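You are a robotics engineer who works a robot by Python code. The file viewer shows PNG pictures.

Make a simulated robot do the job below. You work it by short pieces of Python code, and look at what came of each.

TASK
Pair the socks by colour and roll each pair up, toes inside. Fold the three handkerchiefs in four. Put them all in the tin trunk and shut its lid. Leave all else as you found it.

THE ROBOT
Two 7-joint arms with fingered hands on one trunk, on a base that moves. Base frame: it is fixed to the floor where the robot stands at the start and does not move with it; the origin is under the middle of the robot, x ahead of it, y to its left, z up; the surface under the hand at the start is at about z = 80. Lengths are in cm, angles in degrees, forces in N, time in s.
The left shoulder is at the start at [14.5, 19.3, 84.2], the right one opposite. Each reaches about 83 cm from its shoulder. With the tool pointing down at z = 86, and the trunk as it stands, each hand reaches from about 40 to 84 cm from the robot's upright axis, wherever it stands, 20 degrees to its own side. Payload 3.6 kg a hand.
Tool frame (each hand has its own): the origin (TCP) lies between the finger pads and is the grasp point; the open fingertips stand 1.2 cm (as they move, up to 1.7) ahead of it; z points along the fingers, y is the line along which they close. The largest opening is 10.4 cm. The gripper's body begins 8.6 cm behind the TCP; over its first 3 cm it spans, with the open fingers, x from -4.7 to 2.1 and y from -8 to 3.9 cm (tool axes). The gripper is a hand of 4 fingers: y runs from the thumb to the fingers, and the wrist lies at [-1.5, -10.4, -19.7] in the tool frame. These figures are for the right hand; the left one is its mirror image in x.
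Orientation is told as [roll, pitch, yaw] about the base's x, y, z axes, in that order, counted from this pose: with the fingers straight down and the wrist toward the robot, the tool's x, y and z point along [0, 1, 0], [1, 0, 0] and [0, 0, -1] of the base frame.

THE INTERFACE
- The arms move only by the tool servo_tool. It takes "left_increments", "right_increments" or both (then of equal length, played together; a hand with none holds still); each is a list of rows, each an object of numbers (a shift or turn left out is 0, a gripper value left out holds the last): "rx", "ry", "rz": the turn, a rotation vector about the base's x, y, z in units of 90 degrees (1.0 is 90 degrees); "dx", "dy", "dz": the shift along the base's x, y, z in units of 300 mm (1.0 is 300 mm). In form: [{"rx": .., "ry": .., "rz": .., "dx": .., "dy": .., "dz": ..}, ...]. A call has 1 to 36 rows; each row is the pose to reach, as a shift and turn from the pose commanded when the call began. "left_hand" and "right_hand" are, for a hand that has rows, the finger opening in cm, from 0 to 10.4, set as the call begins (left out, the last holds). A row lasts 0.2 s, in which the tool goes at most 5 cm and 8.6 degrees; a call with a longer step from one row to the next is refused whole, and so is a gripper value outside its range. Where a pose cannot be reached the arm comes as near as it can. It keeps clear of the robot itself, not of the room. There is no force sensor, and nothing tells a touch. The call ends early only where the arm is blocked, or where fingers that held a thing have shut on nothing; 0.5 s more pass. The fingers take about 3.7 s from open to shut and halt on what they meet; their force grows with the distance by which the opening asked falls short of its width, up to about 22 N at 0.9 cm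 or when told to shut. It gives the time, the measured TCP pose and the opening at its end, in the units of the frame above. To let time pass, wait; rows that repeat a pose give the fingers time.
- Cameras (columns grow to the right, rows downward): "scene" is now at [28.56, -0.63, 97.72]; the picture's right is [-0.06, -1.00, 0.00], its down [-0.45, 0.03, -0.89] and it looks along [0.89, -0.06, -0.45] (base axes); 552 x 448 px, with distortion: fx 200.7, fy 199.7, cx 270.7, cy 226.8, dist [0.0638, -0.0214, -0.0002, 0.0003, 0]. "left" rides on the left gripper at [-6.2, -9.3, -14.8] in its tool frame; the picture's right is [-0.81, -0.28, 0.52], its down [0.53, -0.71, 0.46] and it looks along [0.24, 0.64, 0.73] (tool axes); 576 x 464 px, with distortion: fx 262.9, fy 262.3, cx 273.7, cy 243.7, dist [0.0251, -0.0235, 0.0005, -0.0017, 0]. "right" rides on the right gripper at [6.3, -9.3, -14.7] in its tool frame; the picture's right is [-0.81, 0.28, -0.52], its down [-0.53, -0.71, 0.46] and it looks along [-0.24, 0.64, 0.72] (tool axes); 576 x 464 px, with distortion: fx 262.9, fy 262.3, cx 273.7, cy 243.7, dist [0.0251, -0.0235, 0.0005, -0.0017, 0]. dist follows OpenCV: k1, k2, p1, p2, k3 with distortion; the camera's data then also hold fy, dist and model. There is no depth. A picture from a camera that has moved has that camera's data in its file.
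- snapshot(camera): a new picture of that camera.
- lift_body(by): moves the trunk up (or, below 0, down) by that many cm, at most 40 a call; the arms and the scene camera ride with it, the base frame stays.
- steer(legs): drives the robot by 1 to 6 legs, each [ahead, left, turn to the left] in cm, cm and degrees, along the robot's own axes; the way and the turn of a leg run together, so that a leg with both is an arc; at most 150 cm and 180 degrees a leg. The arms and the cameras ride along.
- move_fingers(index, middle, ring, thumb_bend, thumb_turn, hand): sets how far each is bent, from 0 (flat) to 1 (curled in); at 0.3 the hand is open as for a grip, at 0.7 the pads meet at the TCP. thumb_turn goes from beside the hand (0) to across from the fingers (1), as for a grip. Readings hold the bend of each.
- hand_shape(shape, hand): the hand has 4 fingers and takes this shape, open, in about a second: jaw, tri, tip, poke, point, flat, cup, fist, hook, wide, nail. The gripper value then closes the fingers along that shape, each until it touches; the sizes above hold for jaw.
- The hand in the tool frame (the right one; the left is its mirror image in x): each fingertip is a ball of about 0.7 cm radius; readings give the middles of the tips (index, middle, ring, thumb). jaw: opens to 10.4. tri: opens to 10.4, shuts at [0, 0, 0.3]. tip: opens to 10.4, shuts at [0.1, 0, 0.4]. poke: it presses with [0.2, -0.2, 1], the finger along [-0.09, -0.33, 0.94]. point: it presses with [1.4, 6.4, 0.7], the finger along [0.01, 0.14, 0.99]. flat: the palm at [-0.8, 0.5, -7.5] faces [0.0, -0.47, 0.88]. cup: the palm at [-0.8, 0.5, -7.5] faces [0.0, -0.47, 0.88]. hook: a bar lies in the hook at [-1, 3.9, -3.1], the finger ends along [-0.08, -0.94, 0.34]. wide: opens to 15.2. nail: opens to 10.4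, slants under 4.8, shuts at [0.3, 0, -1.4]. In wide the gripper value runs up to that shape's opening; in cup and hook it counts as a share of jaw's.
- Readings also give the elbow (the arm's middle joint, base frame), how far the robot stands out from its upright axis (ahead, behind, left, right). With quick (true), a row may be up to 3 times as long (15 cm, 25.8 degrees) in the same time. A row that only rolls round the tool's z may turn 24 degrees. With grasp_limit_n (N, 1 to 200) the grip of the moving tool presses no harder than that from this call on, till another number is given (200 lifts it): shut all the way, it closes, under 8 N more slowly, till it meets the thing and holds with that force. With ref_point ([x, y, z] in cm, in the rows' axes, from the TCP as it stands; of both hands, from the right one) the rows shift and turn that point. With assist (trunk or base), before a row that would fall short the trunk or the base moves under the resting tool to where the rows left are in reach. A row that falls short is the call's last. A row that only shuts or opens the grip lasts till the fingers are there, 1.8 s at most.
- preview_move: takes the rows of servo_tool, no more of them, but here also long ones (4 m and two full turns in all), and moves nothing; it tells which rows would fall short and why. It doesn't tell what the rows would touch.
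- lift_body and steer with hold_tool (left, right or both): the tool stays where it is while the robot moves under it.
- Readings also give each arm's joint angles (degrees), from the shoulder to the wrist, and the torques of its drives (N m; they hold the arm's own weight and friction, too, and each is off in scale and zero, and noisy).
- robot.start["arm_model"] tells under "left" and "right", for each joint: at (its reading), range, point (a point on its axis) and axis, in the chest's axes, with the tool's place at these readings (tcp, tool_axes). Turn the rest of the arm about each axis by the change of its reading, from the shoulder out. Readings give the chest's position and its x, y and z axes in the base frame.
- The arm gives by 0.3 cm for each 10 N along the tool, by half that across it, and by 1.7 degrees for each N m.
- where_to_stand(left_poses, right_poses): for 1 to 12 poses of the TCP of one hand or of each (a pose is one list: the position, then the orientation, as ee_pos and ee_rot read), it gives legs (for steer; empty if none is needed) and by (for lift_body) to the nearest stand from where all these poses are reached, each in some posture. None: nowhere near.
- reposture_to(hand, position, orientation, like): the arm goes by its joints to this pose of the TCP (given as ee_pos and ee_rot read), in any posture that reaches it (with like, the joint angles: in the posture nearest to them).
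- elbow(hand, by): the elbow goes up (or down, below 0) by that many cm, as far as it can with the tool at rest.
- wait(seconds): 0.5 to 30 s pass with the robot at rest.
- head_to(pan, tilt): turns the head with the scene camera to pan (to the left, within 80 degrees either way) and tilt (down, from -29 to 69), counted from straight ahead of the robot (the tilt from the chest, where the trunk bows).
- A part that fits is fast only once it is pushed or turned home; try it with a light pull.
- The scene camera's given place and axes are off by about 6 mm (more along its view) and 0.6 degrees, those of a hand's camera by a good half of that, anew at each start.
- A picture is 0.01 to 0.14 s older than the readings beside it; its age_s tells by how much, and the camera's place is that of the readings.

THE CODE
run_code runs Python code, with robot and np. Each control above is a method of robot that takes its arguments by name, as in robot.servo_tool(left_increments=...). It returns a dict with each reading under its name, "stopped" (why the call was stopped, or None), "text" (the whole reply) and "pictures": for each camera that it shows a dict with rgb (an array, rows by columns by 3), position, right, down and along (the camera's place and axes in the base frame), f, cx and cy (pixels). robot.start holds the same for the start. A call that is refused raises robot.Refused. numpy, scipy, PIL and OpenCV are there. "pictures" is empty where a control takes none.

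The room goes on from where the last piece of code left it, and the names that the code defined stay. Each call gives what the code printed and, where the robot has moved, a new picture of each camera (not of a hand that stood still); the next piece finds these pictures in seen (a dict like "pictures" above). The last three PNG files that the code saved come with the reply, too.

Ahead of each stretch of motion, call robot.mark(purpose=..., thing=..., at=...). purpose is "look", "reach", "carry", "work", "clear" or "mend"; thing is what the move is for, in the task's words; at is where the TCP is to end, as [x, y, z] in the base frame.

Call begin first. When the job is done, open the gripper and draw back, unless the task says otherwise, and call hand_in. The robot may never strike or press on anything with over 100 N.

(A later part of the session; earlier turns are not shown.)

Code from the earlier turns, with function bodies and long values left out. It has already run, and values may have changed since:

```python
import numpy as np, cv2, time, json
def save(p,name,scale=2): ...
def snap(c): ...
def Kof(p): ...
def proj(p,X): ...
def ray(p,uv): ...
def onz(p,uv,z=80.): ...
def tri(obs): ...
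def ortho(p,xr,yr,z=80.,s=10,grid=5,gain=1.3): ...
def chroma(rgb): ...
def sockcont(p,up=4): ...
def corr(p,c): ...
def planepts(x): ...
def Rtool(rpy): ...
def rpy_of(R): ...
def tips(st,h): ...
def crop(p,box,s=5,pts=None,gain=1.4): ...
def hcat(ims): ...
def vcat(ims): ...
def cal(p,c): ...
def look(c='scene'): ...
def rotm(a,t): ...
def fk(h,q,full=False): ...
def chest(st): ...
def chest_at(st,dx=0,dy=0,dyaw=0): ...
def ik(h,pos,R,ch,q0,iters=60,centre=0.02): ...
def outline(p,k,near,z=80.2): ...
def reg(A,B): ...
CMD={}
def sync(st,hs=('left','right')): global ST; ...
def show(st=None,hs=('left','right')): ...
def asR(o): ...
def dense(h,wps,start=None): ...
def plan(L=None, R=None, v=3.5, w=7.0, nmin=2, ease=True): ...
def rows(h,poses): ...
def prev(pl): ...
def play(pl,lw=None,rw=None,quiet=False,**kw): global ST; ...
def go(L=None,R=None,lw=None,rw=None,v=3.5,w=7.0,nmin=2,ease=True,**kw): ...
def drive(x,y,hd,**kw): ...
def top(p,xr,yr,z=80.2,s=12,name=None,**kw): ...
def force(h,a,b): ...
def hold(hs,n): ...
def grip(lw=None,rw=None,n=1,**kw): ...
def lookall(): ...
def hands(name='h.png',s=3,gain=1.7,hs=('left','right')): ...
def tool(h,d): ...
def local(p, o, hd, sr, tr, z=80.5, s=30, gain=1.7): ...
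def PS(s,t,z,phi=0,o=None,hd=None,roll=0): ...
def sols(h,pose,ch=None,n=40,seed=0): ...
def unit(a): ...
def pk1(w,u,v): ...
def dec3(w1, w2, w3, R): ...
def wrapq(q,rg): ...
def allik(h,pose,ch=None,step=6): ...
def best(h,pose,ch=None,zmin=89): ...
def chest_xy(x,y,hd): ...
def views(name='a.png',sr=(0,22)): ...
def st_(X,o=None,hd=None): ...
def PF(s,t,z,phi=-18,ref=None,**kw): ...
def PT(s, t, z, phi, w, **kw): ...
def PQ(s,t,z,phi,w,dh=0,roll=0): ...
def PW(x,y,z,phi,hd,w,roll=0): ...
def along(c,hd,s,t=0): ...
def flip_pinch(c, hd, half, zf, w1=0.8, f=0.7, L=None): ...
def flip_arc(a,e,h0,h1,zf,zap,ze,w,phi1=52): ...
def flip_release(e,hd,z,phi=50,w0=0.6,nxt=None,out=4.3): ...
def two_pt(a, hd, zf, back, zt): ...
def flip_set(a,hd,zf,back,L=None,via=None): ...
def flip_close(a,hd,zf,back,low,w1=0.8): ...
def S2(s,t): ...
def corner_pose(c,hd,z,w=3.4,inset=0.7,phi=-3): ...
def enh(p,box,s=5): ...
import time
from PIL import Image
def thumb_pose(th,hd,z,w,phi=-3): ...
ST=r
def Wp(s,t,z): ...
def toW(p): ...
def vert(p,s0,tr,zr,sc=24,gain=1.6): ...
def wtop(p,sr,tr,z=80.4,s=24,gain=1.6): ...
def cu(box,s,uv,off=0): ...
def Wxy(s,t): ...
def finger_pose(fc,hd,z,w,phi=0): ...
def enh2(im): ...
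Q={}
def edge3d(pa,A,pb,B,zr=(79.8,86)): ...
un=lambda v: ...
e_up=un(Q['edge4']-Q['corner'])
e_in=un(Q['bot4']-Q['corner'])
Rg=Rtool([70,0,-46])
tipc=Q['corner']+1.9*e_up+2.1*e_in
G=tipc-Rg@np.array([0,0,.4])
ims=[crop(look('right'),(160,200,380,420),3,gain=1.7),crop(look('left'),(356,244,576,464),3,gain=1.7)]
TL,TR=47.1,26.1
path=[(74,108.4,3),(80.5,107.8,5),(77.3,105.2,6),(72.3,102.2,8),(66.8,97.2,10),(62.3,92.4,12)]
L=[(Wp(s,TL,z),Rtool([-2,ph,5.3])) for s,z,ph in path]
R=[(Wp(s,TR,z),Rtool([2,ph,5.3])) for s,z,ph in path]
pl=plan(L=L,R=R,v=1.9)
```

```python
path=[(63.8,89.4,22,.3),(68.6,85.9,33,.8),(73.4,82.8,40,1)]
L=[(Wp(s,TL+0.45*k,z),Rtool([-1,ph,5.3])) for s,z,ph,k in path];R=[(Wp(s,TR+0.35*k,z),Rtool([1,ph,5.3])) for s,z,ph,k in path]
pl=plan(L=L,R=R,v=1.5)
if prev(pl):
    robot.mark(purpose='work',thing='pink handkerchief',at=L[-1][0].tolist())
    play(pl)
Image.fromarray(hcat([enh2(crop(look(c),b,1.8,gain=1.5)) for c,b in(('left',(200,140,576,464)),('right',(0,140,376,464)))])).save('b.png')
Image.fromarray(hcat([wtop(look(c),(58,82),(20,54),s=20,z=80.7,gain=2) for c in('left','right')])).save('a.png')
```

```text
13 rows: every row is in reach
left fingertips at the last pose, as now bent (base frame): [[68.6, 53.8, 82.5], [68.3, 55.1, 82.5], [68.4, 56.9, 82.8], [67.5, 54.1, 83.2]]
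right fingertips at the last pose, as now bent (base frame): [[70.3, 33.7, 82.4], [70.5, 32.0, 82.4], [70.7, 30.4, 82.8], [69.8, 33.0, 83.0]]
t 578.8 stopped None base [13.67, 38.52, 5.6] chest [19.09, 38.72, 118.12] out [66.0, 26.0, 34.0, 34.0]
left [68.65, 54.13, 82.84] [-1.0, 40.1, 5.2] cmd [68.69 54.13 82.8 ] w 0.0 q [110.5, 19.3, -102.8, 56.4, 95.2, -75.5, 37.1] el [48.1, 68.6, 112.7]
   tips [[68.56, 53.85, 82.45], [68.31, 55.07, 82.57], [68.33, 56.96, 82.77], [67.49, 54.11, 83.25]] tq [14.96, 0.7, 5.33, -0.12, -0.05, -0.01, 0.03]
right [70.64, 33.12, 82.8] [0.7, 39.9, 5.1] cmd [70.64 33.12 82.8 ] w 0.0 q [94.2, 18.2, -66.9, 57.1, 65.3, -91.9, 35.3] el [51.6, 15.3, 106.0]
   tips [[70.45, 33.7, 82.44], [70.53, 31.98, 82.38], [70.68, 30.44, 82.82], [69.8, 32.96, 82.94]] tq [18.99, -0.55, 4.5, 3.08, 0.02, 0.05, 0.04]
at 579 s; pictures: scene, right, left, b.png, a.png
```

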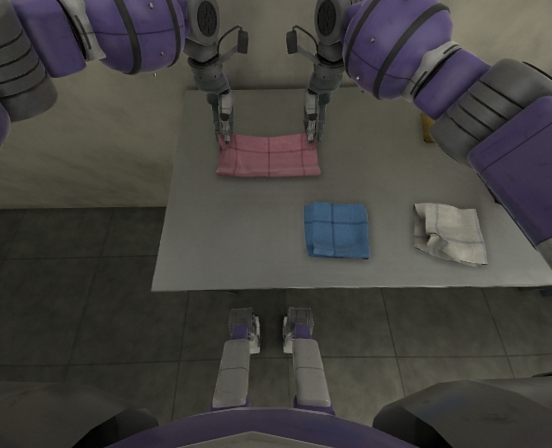

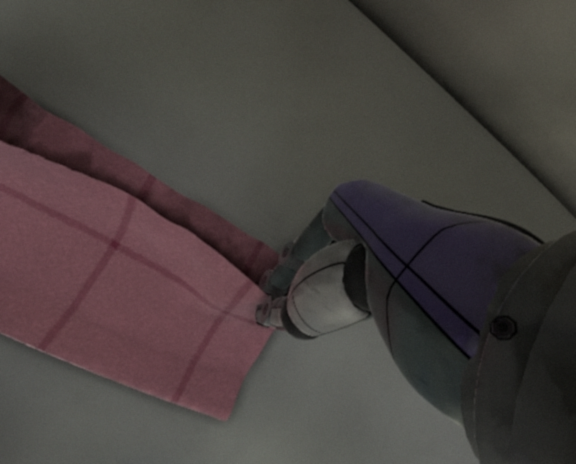

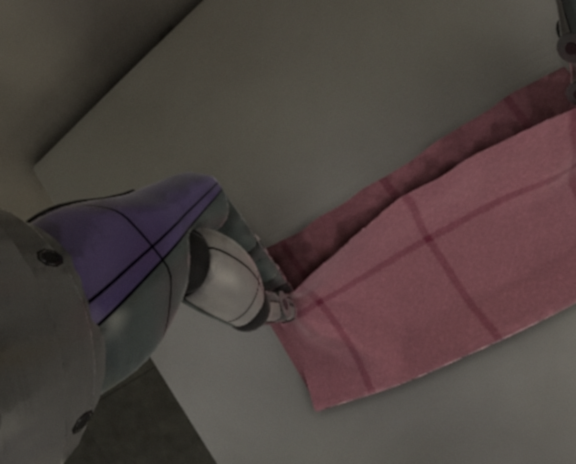

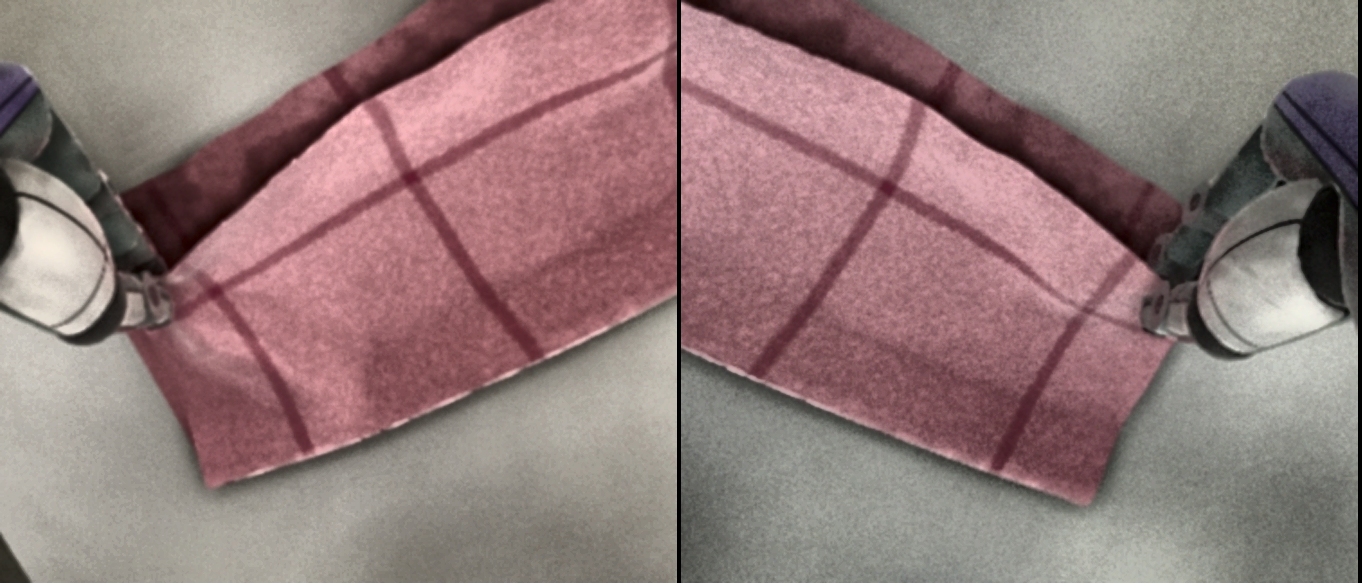

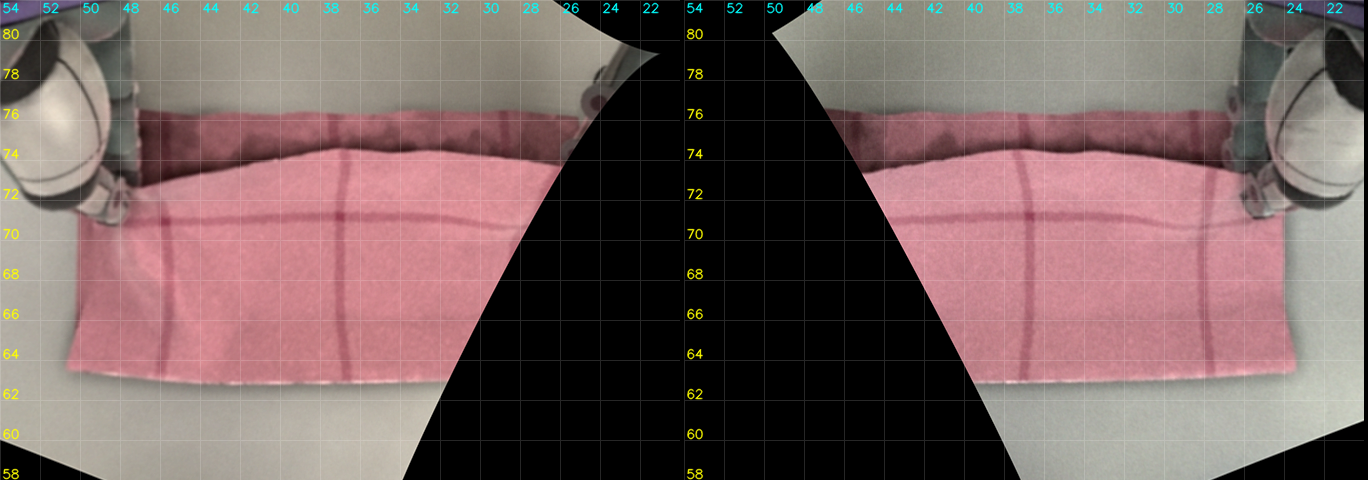

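```python
robot.mark(purpose='clear',thing='pink handkerchief',at=Wp(77,26,87).tolist())
pL,pR=CMD['left'][0],CMD['right'][0]
go(L=[(pL+Wp(0.5,0,0.4),None)],R=[(pR+Wp(0.5,0,0.4),None)],lw=2.2,rw=2.2,nmin=5,ease=False,grasp_limit_n=200,quiet=True)
go(L=[(pL+Wp(3.2,0.3,0.7),None),(pL+Wp(3.8,0,4.8),Rtool([0,30,-4]))],R=[(pR+Wp(3.2,-0.3,0.7),None),(pR+Wp(4,-1.5,4.8),Rtool([0,30,10]))],v=1.6,quiet=True)
c=Wp(69.4,37.1,0);Rg=Rtool([0,-0.6,-84.7])
R=[(Wp(73,20,91),Rtool([0,15,15])),(Wp(67,14,98),Rtool([0,0,20]))]
L=[(Wp(73.5,43,88.5),Rtool([0,14,-45])),(c+[0,0,84.2],Rg)]
pl=plan(L=L,R=R,v=3,w=7)
if prev(pl):
    robot.mark(purpose='reach',thing='pink handkerchief',at=(c+[0,0,81]).tolist())
    play(pl,lw=7.0)
Image.fromarray(hcat([wtop(look(c_),(58,82),(20,54),s=20,z=80.6,gain=2) for c_ in('scene','left')])).save('a.png')
print(toW(tips(ST,'left')).round(1))
```

```text
15 rows: every row is in reach
left fingertips at the last pose, as now bent (base frame): [[65.2, 41.5, 83.9], [66.9, 41.7, 83.9], [68.6, 41.8, 84.3], [65.5, 45.2, 83.9]]
right fingertips at the last pose, as now bent (base frame): [[66.8, 21.3, 97.6], [67.4, 19.7, 97.6], [68.0, 18.2, 97.9], [63.6, 19.5, 97.7]]
t 585.4 stopped None base [13.67, 38.52, 5.6] chest [19.05, 38.71, 118.17] out [59.0, 26.0, 38.0, 55.0]
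left [65.61, 43.36, 84.25] [0.1, -0.6, -84.7] cmd [65.68 43.35 84.2 ] w 6.79 q [101.4, 29.1, -89.5, 81.9, 104.1, -52.2, -48.0] el [45.1, 73.3, 109.2]
   tips [[65.36, 39.18, 83.96], [67.11, 39.25, 83.91], [68.8, 39.35, 84.24], [65.22, 47.67, 83.9]] tq [13.23, 0.49, 7.68, 0.66, 0.72, 0.16, -0.05]
right [65.37, 20.15, 97.98] [0.1, 0.1, 20.0] cmd [65.42 20.13 98.  ] w 2.21 q [87.5, 67.7, -53.6, 123.2, 62.8, -72.9, 37.9] el [38.3, -6.9, 111.6]
   tips [[66.86, 21.26, 97.56], [67.39, 19.76, 97.59], [67.98, 18.23, 97.96], [63.55, 19.44, 97.72]] tq [11.51, 3.14, 6.82, 0.66, -0.22, 0.43, 0.0]
[[68.7 33.  84. ]
 [70.4 32.9 83.9]
 [72.1 32.8 84.2]
 [69.3 41.4 83.9]]
at 585 s; pictures: scene, right, left, a.png
```

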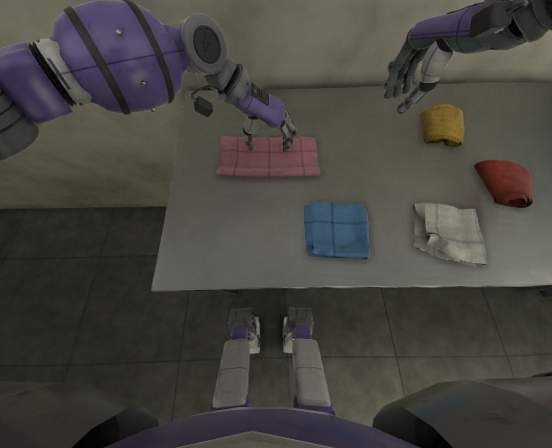

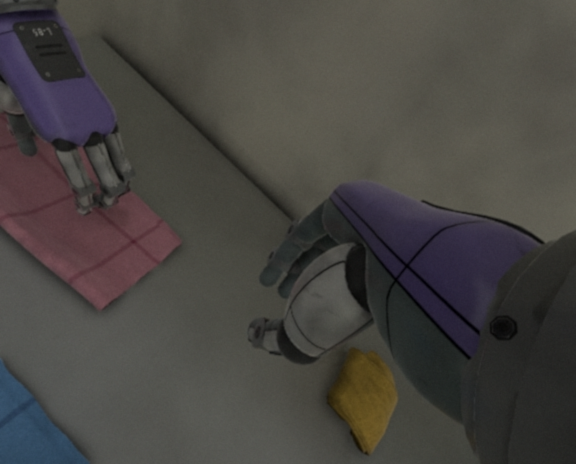

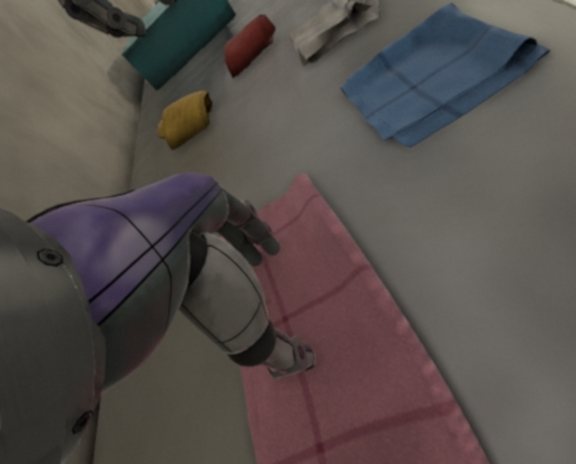

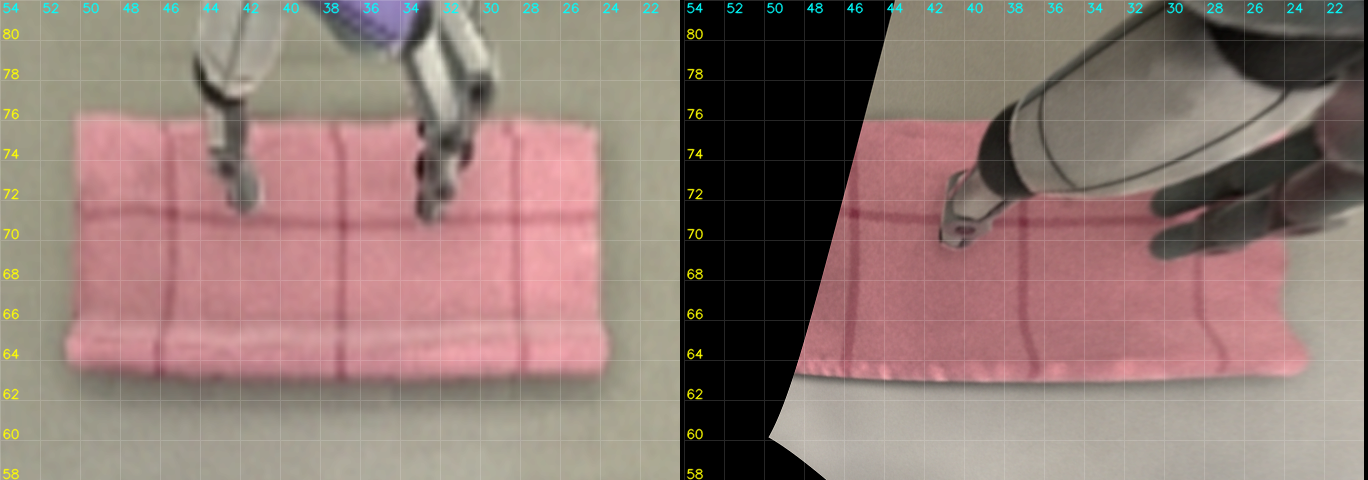

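```python
go(L=[(c+[0,0,80.95],Rg)],v=1.1,nmin=3)
grip(lw=0,n=4,grasp_limit_n=7)
Image.fromarray(hcat([crop(look('left'),(150,160,450,460),2,gain=1.8),crop(look('right'),(0,120,256,346),2.6,gain=1.8)])).save('a.png')
```

```text
t 586.7 stopped None base [13.67, 38.52, 5.6] chest [19.05, 38.7, 118.13] out [59.0, 26.0, 38.0, 55.0]
left [65.65, 43.29, 81.16] [0.1, -0.7, -84.6] cmd [65.68 43.35 80.95] w 6.8 q [99.1, 27.8, -91.2, 78.7, 104.5, -49.6, -51.1] el [45.1, 72.6, 107.8]
   tips [[65.4, 39.1, 80.88], [67.15, 39.18, 80.82], [68.85, 39.28, 81.16], [65.25, 47.6, 80.81]] tq [11.94, -0.1, 5.69, 0.5, 0.21, 0.24, 0.0]
t 590.8 stopped None base [13.67, 38.52, 5.6] chest [19.04, 38.71, 118.12] out [59.0, 26.0, 38.0, 55.0]
left [65.73, 43.33, 81.27] [0.2, -0.7, -84.6] cmd [65.68 43.35 80.95] w 0.0 q [99.2, 27.8, -91.1, 78.7, 104.6, -49.6, -51.2] el [45.1, 72.6, 107.9]
   tips [[65.09, 43.01, 80.86], [66.85, 43.06, 80.89], [68.58, 43.56, 81.26], [65.7, 44.68, 80.79]] tq [11.12, 0.98, 5.02, 0.13, 0.19, 0.08, -0.04]
at 591 s; pictures: scene, left, a.png
```

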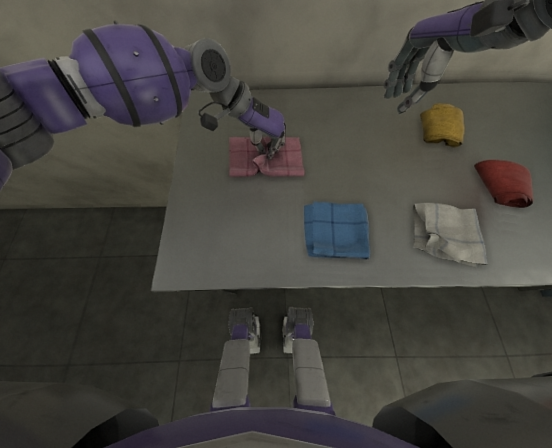

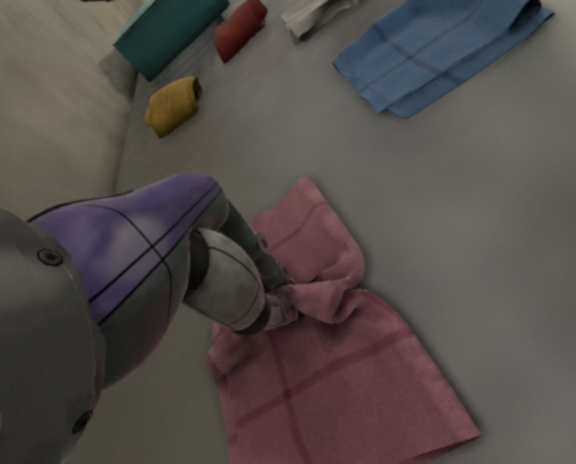

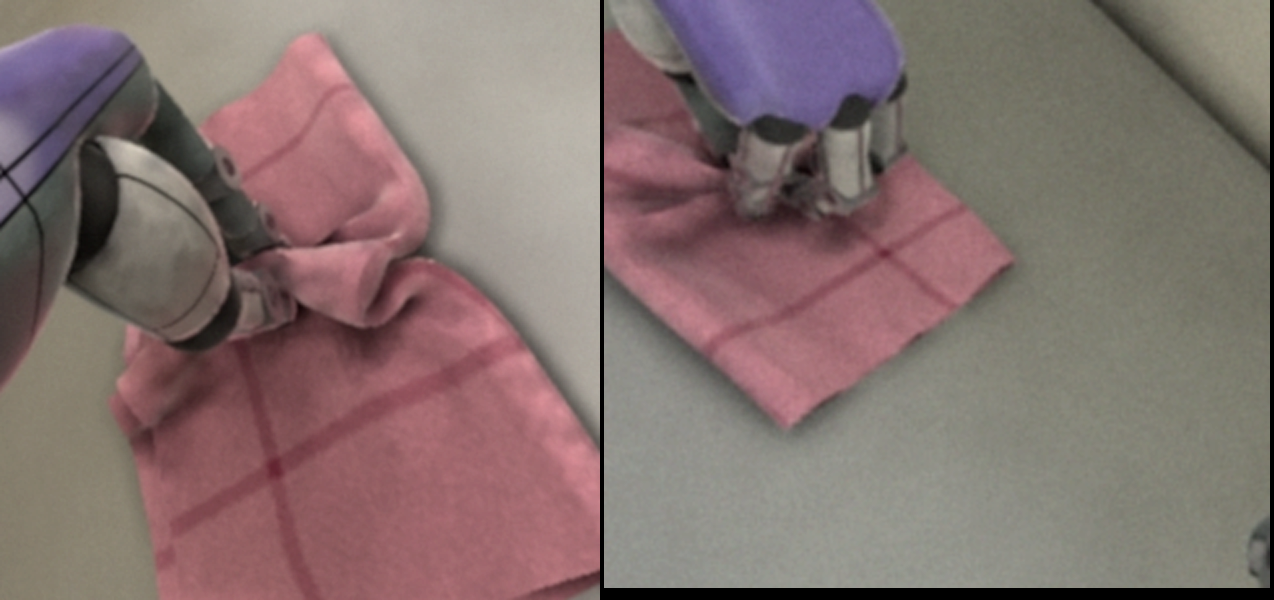

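```python
robot.mark(purpose='work',thing='pink handkerchief',at=Wp(63,38,94).tolist())
L=[(c+[0,0,86],None),(Wp(67,37.3,92.3),Rtool([0,-2,-84.7])),(Wp(63,38,94),Rtool([0,-3,-84.7]))]
go(L=L,v=2.0)
time.sleep(0.8)
Image.fromarray(hcat([crop(look('scene'),(210,110,330,220),5,gain=1.8),crop(look('left'),(150,160,450,460),2,gain=1.8)])).save('a.png')
Image.fromarray(crop(look('right'),(0,60,200,300),3,gain=1.8)).save('b.png')
```

```text
t 593.4 stopped None base [13.67, 38.52, 5.6] chest [19.07, 38.72, 118.1] out [55.0, 26.0, 44.0, 55.0]
left [59.19, 43.67, 94.04] [-0.2, -3.0, -84.9] cmd [59.22 43.66 94.  ] w 0.0 q [111.5, 40.5, -89.1, 105.4, 105.0, -52.9, -32.7] el [42.5, 78.5, 114.4]
   tips [[58.55, 43.34, 93.65], [60.31, 43.38, 93.67], [62.04, 43.88, 94.01], [59.17, 45.0, 93.51]] tq [11.72, 0.46, 7.99, -0.27, 0.53, 0.35, 0.06]
at 595 s; pictures: scene, left, a.png, b.png
```

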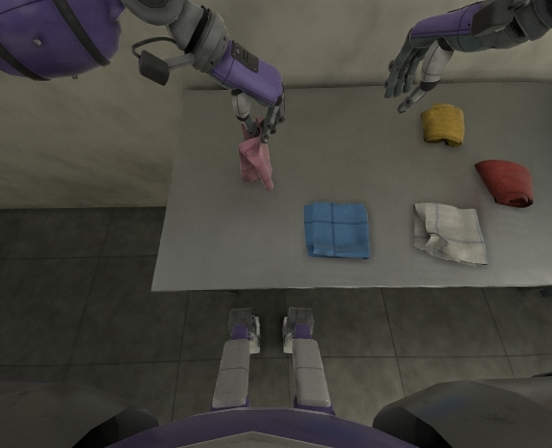

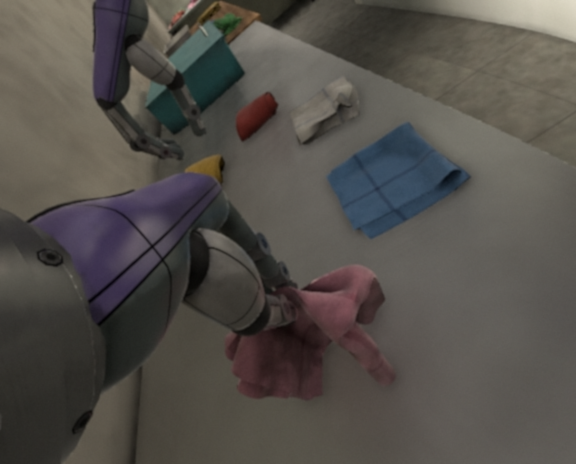

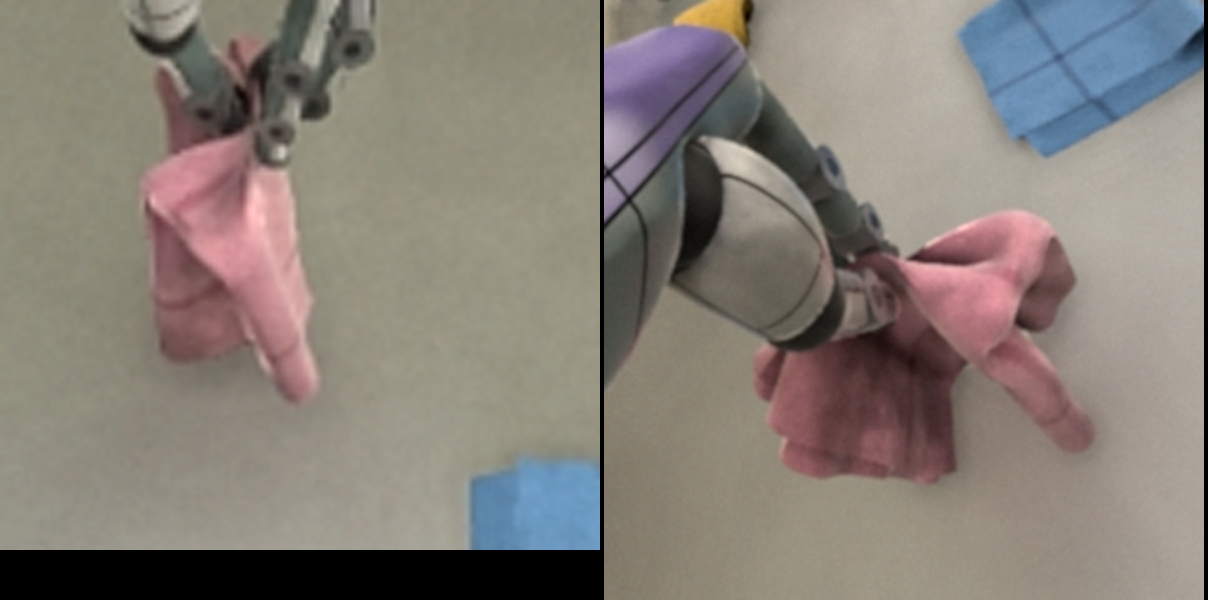

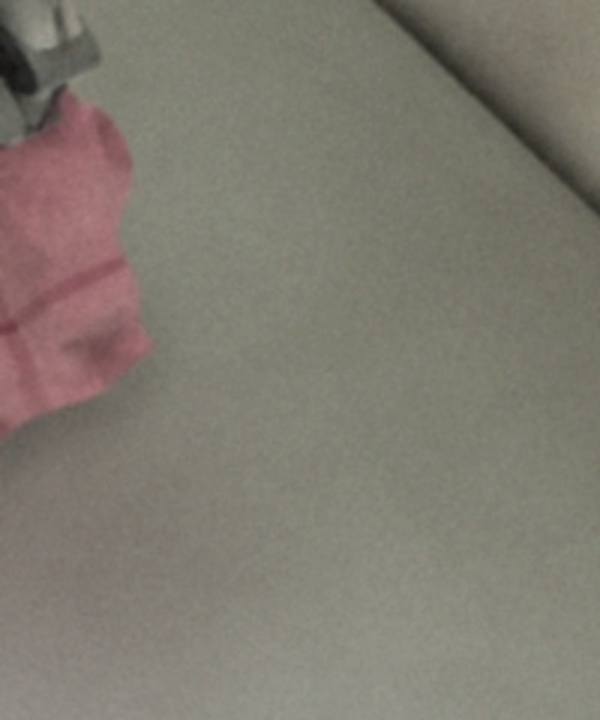

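```python
YL=-84.7
L=[(Wp(64.5,37.5,92.5),Rtool([0,4,YL])),(Wp(65,33.5,90),Rtool([0,13,YL])),(Wp(65,29,86.3),Rtool([0,24,YL])),(Wp(65,25,83.1),Rtool([0,32,YL]))]
R=[(Wp(66,11,98),None),(Wp(64,7,98),None),(Wp(62,3,98),None),(Wp(61,1,98),Rtool([0,0,40]))]
pl=plan(L=L,R=R,v=1.6,w=5)
if prev(pl):
    robot.mark(purpose='work',thing='pink handkerchief',at=L[-1][0].tolist())
    play(pl)
Image.fromarray(hcat([crop(look('scene'),(240,120,370,220),5,gain=1.8),crop(look('left'),(150,160,450,460),2,gain=1.8)])).save('a.png')
```

```text
15 rows: every row is in reach
left fingertips at the last pose, as now bent (base frame): [[61.7, 30.9, 82.7], [63.5, 30.9, 82.6], [65.2, 31.1, 83.1], [62.3, 32.2, 83.5]]
right fingertips at the last pose, as now bent (base frame): [[61.6, 8.3, 97.6], [62.7, 7.0, 97.6], [63.7, 5.7, 97.9], [59.1, 5.4, 97.7]]
t 598.8 stopped None base [13.67, 38.53, 5.6] chest [19.08, 38.72, 118.13] out [54.0, 26.0, 26.0, 57.0]
left [62.37, 30.88, 83.16] [0.1, 32.1, -84.4] cmd [62.41 30.9  83.1 ] w 0.0 q [108.6, -8.4, -100.6, 61.1, 88.0, -72.9, -19.8] el [49.5, 53.6, 111.8]
   tips [[61.7, 30.82, 82.68], [63.47, 30.88, 82.63], [65.22, 31.13, 83.13], [62.33, 32.27, 83.49]] tq [13.36, -0.58, 5.8, -0.15, 0.19, -0.11, -0.03]
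right [60.64, 6.61, 98.04] [-0.1, 0.0, 39.9] cmd [60.65  6.63 98.  ] w 2.21 q [82.4, 94.9, -55.6, 114.8, 102.4, -52.1, -17.4] el [26.5, -11.4, 118.7]
   tips [[61.67, 8.16, 97.62], [62.67, 6.93, 97.65], [63.75, 5.69, 98.03], [59.18, 5.32, 97.78]] tq [6.54, 6.25, 7.24, -0.14, 0.16, 0.57, 0.05]
at 599 s; pictures: scene, right, left, a.png
```

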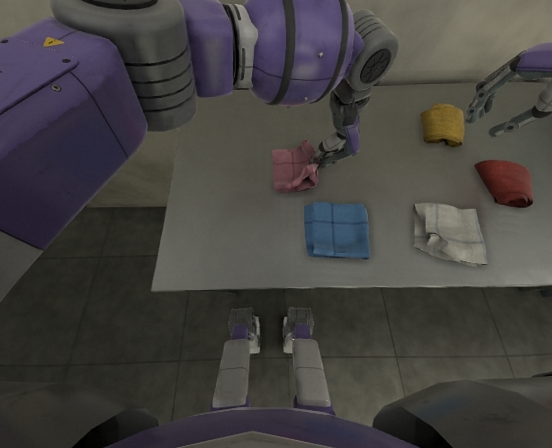

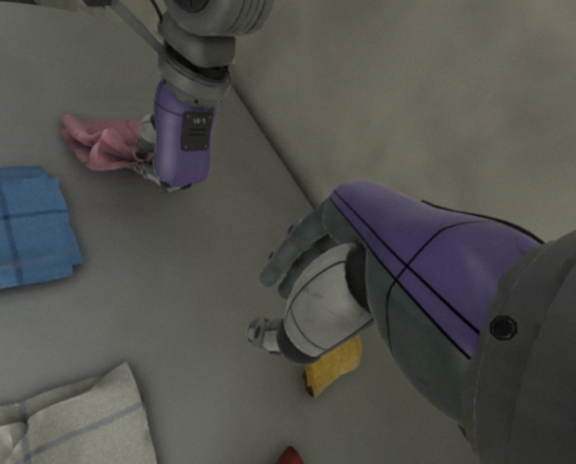

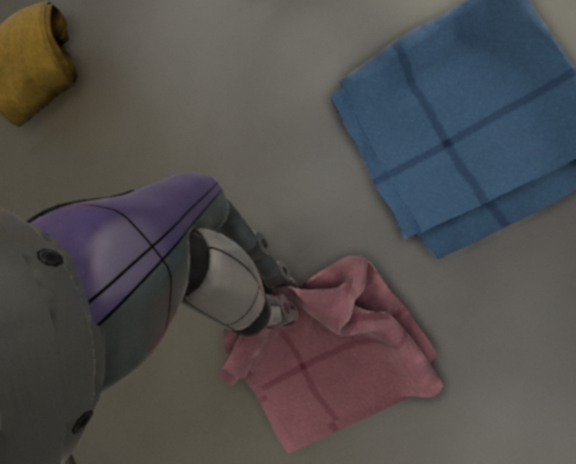

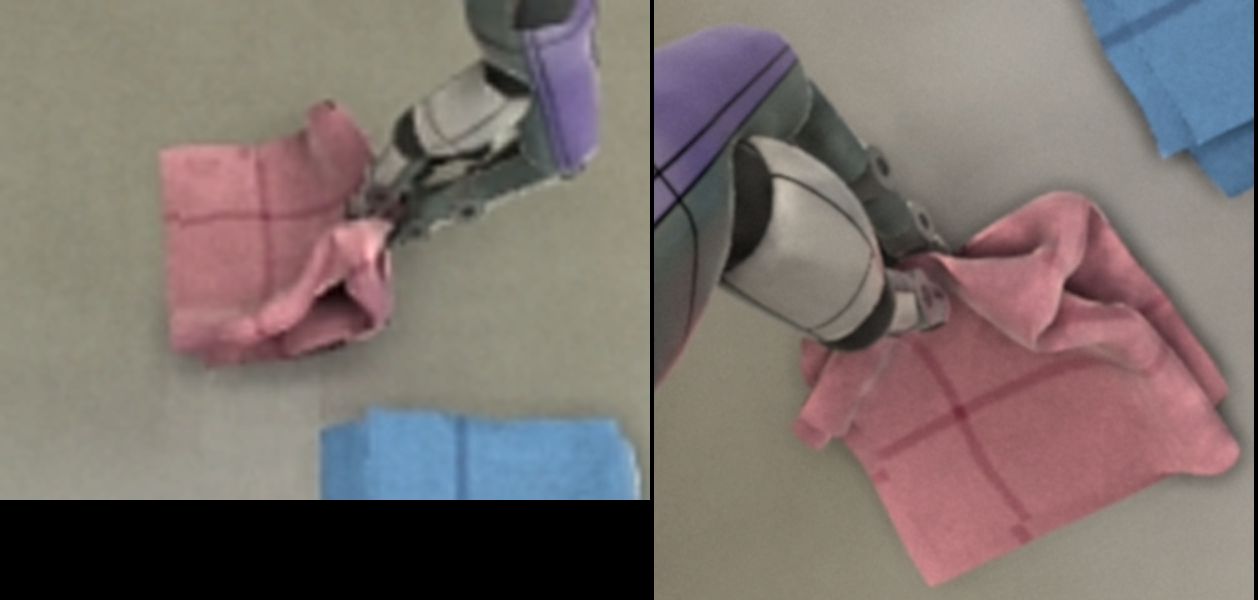

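```python
robot.mark(purpose='clear',thing='pink handkerchief',at=Wp(65,24,91).tolist())
go(L=[(Wp(65,24.8,83.3),None)],lw=3.0,nmin=6,ease=False,grasp_limit_n=200,quiet=True)
im0=crop(look('left'),(150,160,450,460),2,gain=1.8)
L=[(Wp(65,21.6,83.6),None),(Wp(65,21,87),Rtool([0,26,YL])),(Wp(65,25,91),Rtool([0,8,YL]))]
pl=plan(L=L,v=1.8)
if prev(pl): play(pl)
Image.fromarray(hcat([im0,crop(look('left'),(150,160,450,460),2,gain=1.8)])).save('a.png')
Image.fromarray(hcat([crop(look('scene'),(240,120,370,220),5,gain=1.8),crop(look('right'),(30,80,190,210),4,gain=1.8)])).save('b.png')
```

```text
10 rows: every row is in reach
left fingertips at the last pose, as now bent (base frame): [[62.0, 28.7, 90.3], [63.7, 28.9, 90.3], [65.3, 28.9, 90.7], [62.1, 33.2, 91.1]]
t 603.4 stopped None base [13.67, 38.52, 5.6] chest [19.04, 38.71, 118.22] out [54.0, 26.0, 28.0, 57.0]
left [62.34, 30.91, 91.04] [0.1, 8.0, -84.7] cmd [62.41 30.9  91.  ] w 3.04 q [103.6, 10.3, -80.5, 83.9, 84.8, -67.8, -20.0] el [48.9, 63.7, 110.1]
   tips [[61.99, 28.76, 90.36], [63.57, 28.89, 90.34], [65.21, 28.86, 90.75], [62.03, 33.23, 91.06]] tq [13.79, -1.2, 7.68, 0.73, 0.41, 0.23, -0.07]
at 603 s; pictures: scene, left, a.png, b.png
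```

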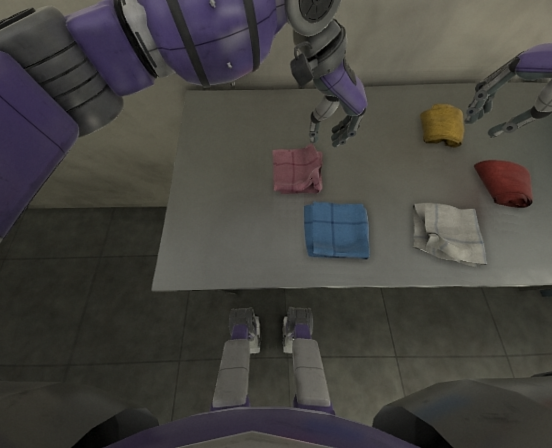

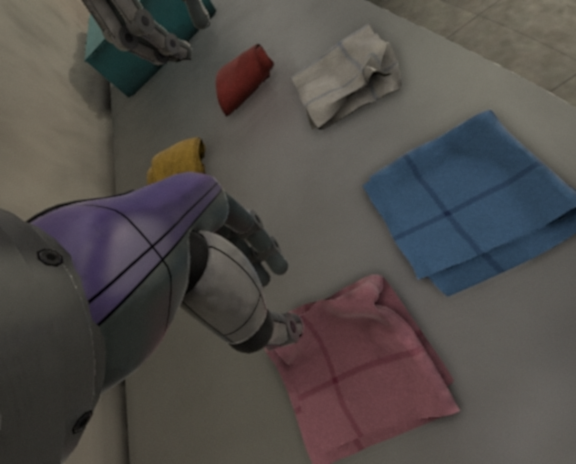

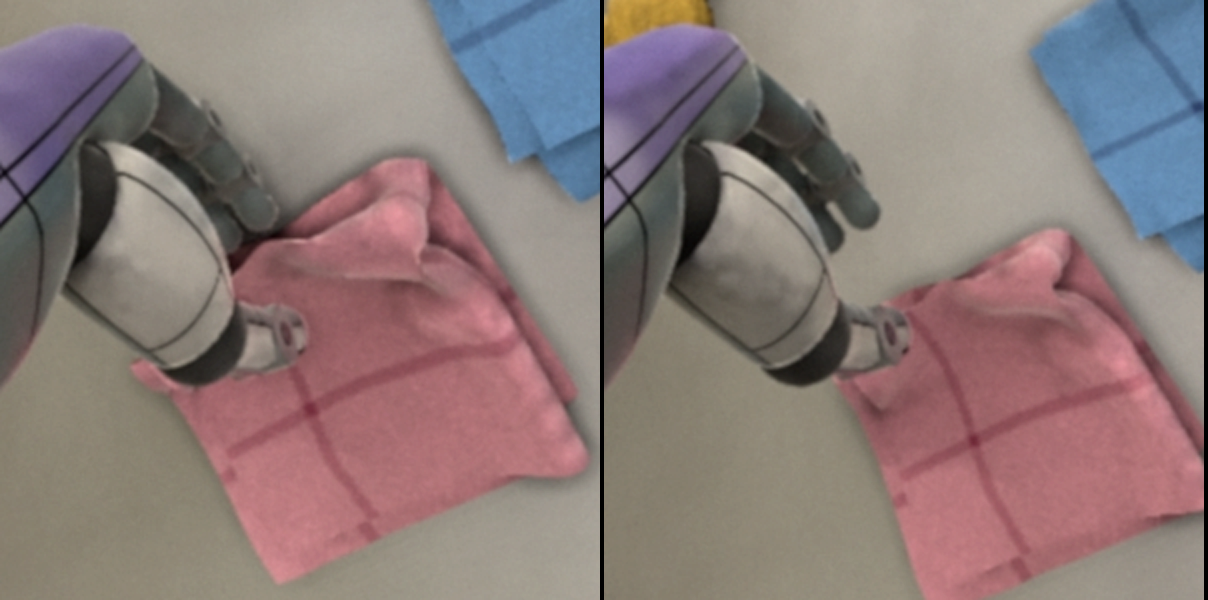

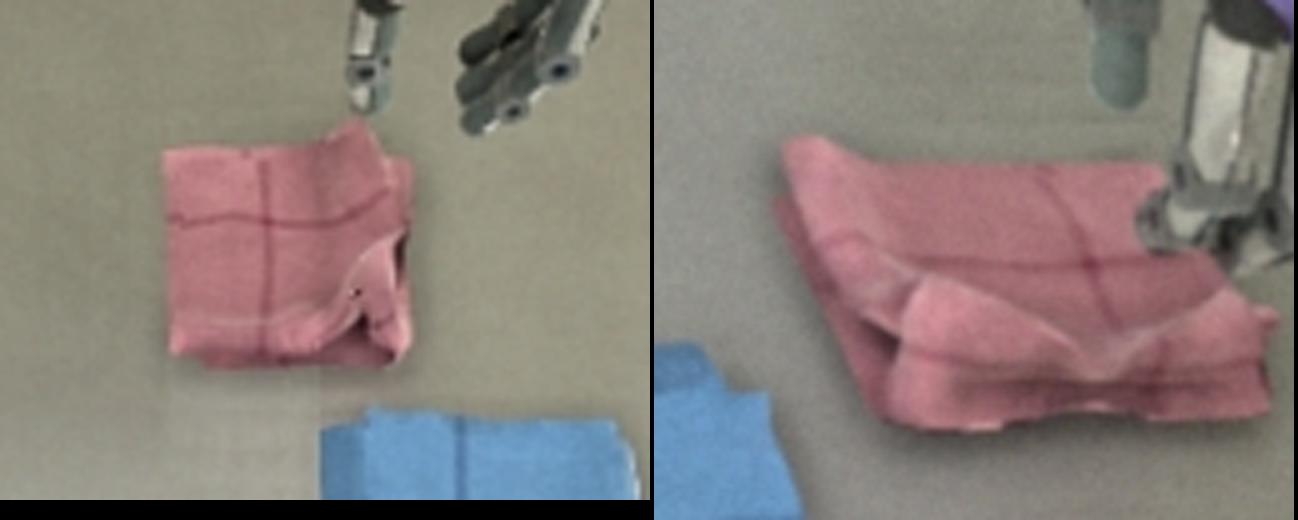

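```python
import inspect
show()
p=look('scene')
Image.fromarray(crop(p,(0,0,552,448),2,gain=1.3)).save('a.png')
Image.fromarray(wtop(p,(30,100),(-60,60),z=80.4,s=10)).save('b.png')
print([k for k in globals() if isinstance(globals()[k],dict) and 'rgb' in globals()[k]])
import os;print(os.getcwd())
```

```text
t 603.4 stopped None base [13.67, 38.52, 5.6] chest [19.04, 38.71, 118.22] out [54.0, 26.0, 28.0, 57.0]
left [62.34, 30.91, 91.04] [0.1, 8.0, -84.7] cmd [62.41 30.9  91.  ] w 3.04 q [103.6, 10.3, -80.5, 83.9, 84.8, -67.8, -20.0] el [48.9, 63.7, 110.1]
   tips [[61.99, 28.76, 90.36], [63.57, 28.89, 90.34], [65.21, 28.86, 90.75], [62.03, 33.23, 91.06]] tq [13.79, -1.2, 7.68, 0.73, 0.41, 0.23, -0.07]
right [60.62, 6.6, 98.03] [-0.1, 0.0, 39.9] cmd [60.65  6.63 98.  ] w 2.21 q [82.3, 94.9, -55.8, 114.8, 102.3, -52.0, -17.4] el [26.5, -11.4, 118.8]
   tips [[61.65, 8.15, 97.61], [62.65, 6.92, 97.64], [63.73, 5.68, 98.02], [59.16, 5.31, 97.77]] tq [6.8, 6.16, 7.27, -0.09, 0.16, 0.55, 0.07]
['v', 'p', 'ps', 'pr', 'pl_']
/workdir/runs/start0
at 603 s; pictures: a.png, b.png
```

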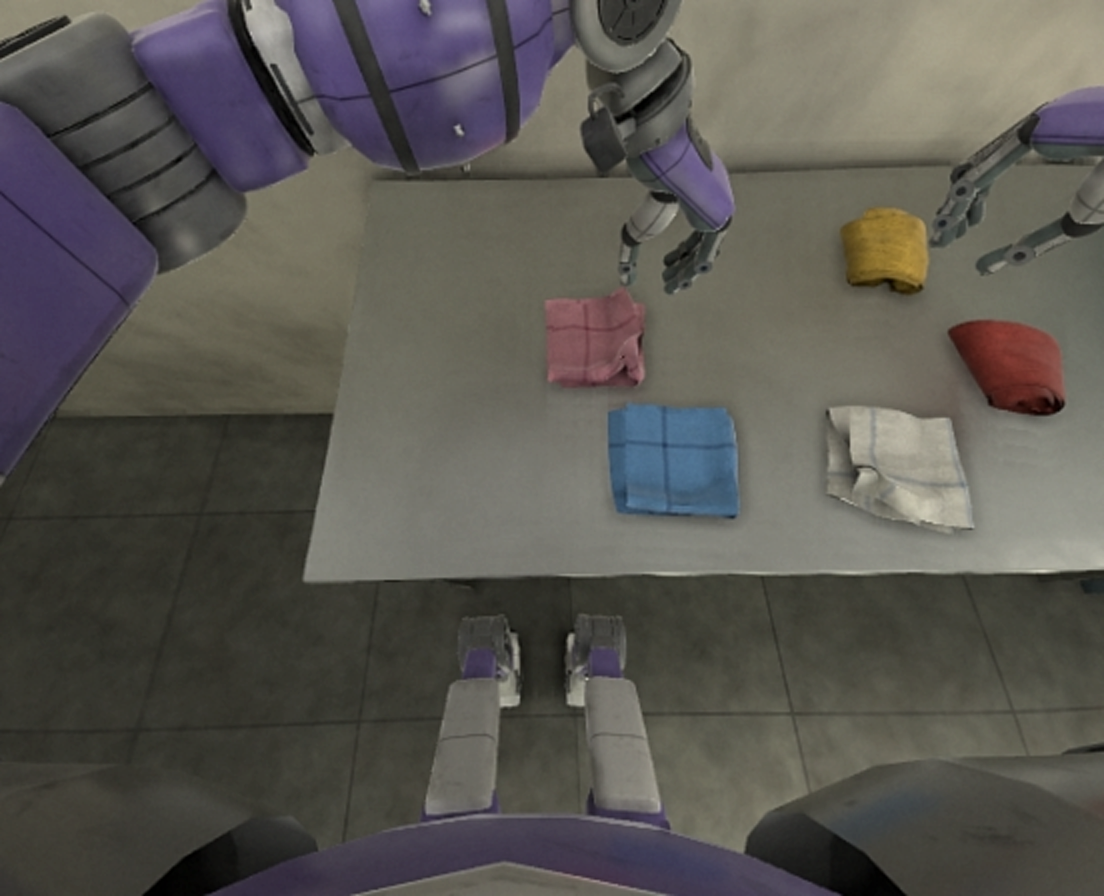

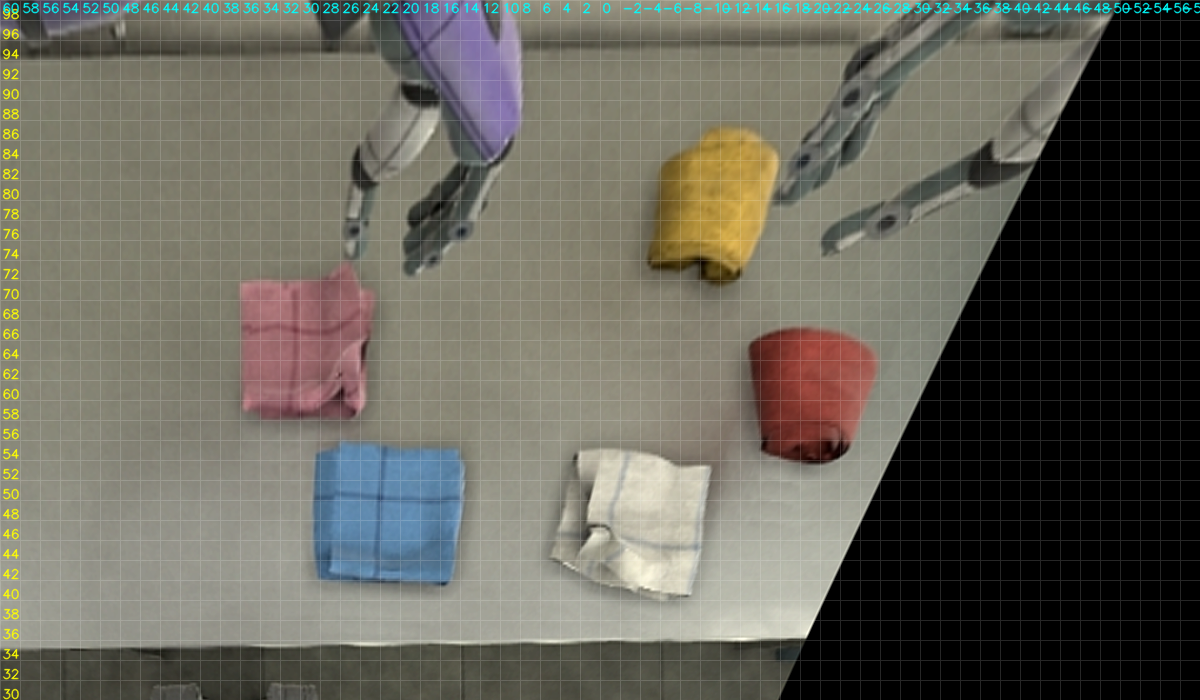

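```python
robot.mark(purpose='look',thing='tin trunk',at=[float(x) for x in CMD['right'][0]])
r=robot.head_to(pan=-62,tilt=35);ST=r
p=look('scene');pT0=p
Image.fromarray(crop(p,(0,0,552,448),2,gain=1.3)).save('a.png')
print(toW(p['position']))
ps0=robot.start['pictures']['scene']
Image.fromarray(crop(ps0,(0,0,552,448),2,gain=1.3)).save('b.png')
print([f for f in os.listdir('.')][:200])
```

```text
[ 31.11558525  27.83296382 129.46622113]
['now.json', '.link', 's0.png', 't.png', '.new', 'a.png', '.mark', 'c.png', 's.png', 'h.png', '.shown', 's2.png', 's1.png', 'v.png', 'printed.txt', 'pics', 'b.png']
at 605 s; pictures: scene, a.png, b.png
```

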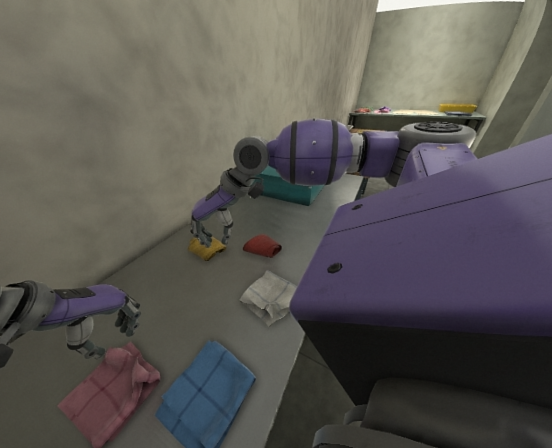

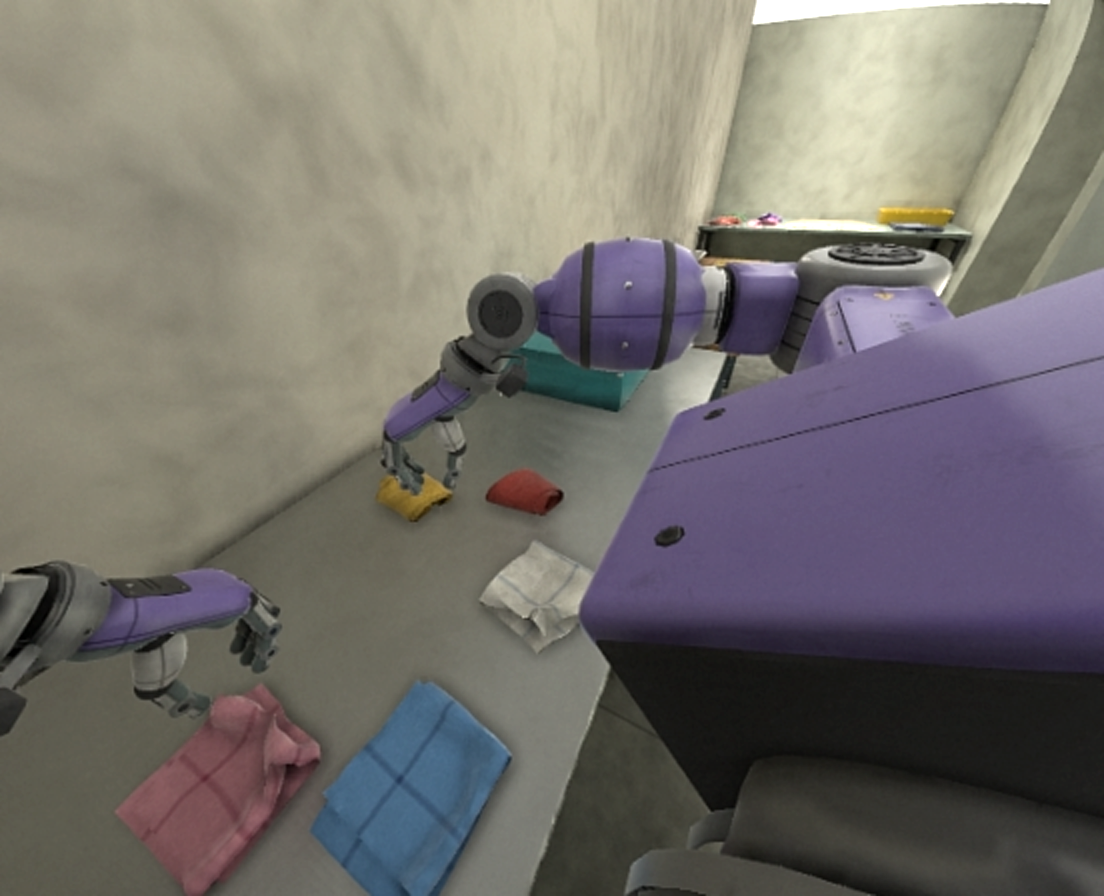

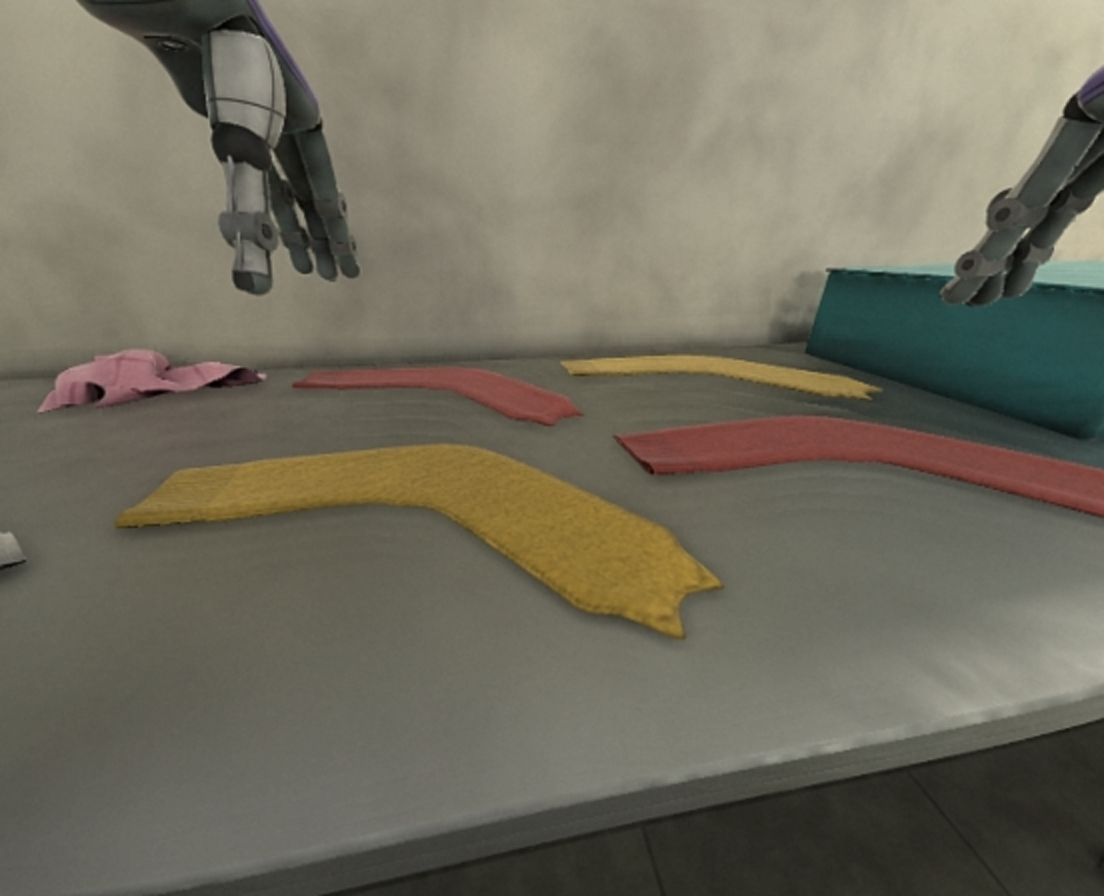

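```python
fs=sorted(os.listdir('pics'));print(len(fs),fs[:12],fs[-6:])
sc=[]
for f in fs:
    if not f.endswith('.png'): continue
    im=np.array(Image.open('pics/'+f).convert('RGB')).astype(int)
    m=(im[...,1]>im[...,0]+25)&(im[...,2]>im[...,0]+20)&(abs(im[...,1]-im[...,2])<20)
    sc.append((m.sum(),f))
sc.sort(reverse=True);print(sc[:20])
print(Image.open('pics/'+sc[0][1]).info)
```

```text
1742 ['000_left.json', '000_left.png', '000_right.json', '000_right.png', '000_scene.json', '000_scene.png', '001_left.json', '001_left.png', '001_right.json', '001_right.png', '001_scene.json', '001_scene.png'] ['890_left.json', '890_left.png', '890_right.json', '890_right.png', '890_scene.json', '890_scene.png']
[(np.int64(21150), '091_scene.png'), (np.int64(21149), '094_scene.png'), (np.int64(19311), '127_scene.png'), (np.int64(18470), '066_scene.png'), (np.int64(18356), '069_scene.png'), (np.int64(17322), '054_scene.png'), (np.int64(17286), '059_scene.png'), (np.int64(17152), '048_scene.png'), (np.int64(17138), '051_scene.png'), (np.int64(15571), '107_scene.png'), (np.int64(15567), '110_scene.png'), (np.int64(15373), '140_scene.png'), (np.int64(15366), '137_scene.png'), (np.int64(15246), '116_scene.png'), (np.int64(15226), '113_scene.png'), (np.int64(14480), '103_scene.png'), (np.int64(13787), '025_right.png'), (np.int64(13579), '123_scene.png'), (np.int64(13550), '120_scene.png'), (np.int64(13469), '081_scene.png')]
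{}
at 605 s; pictures: none, as the robot has not moved
```

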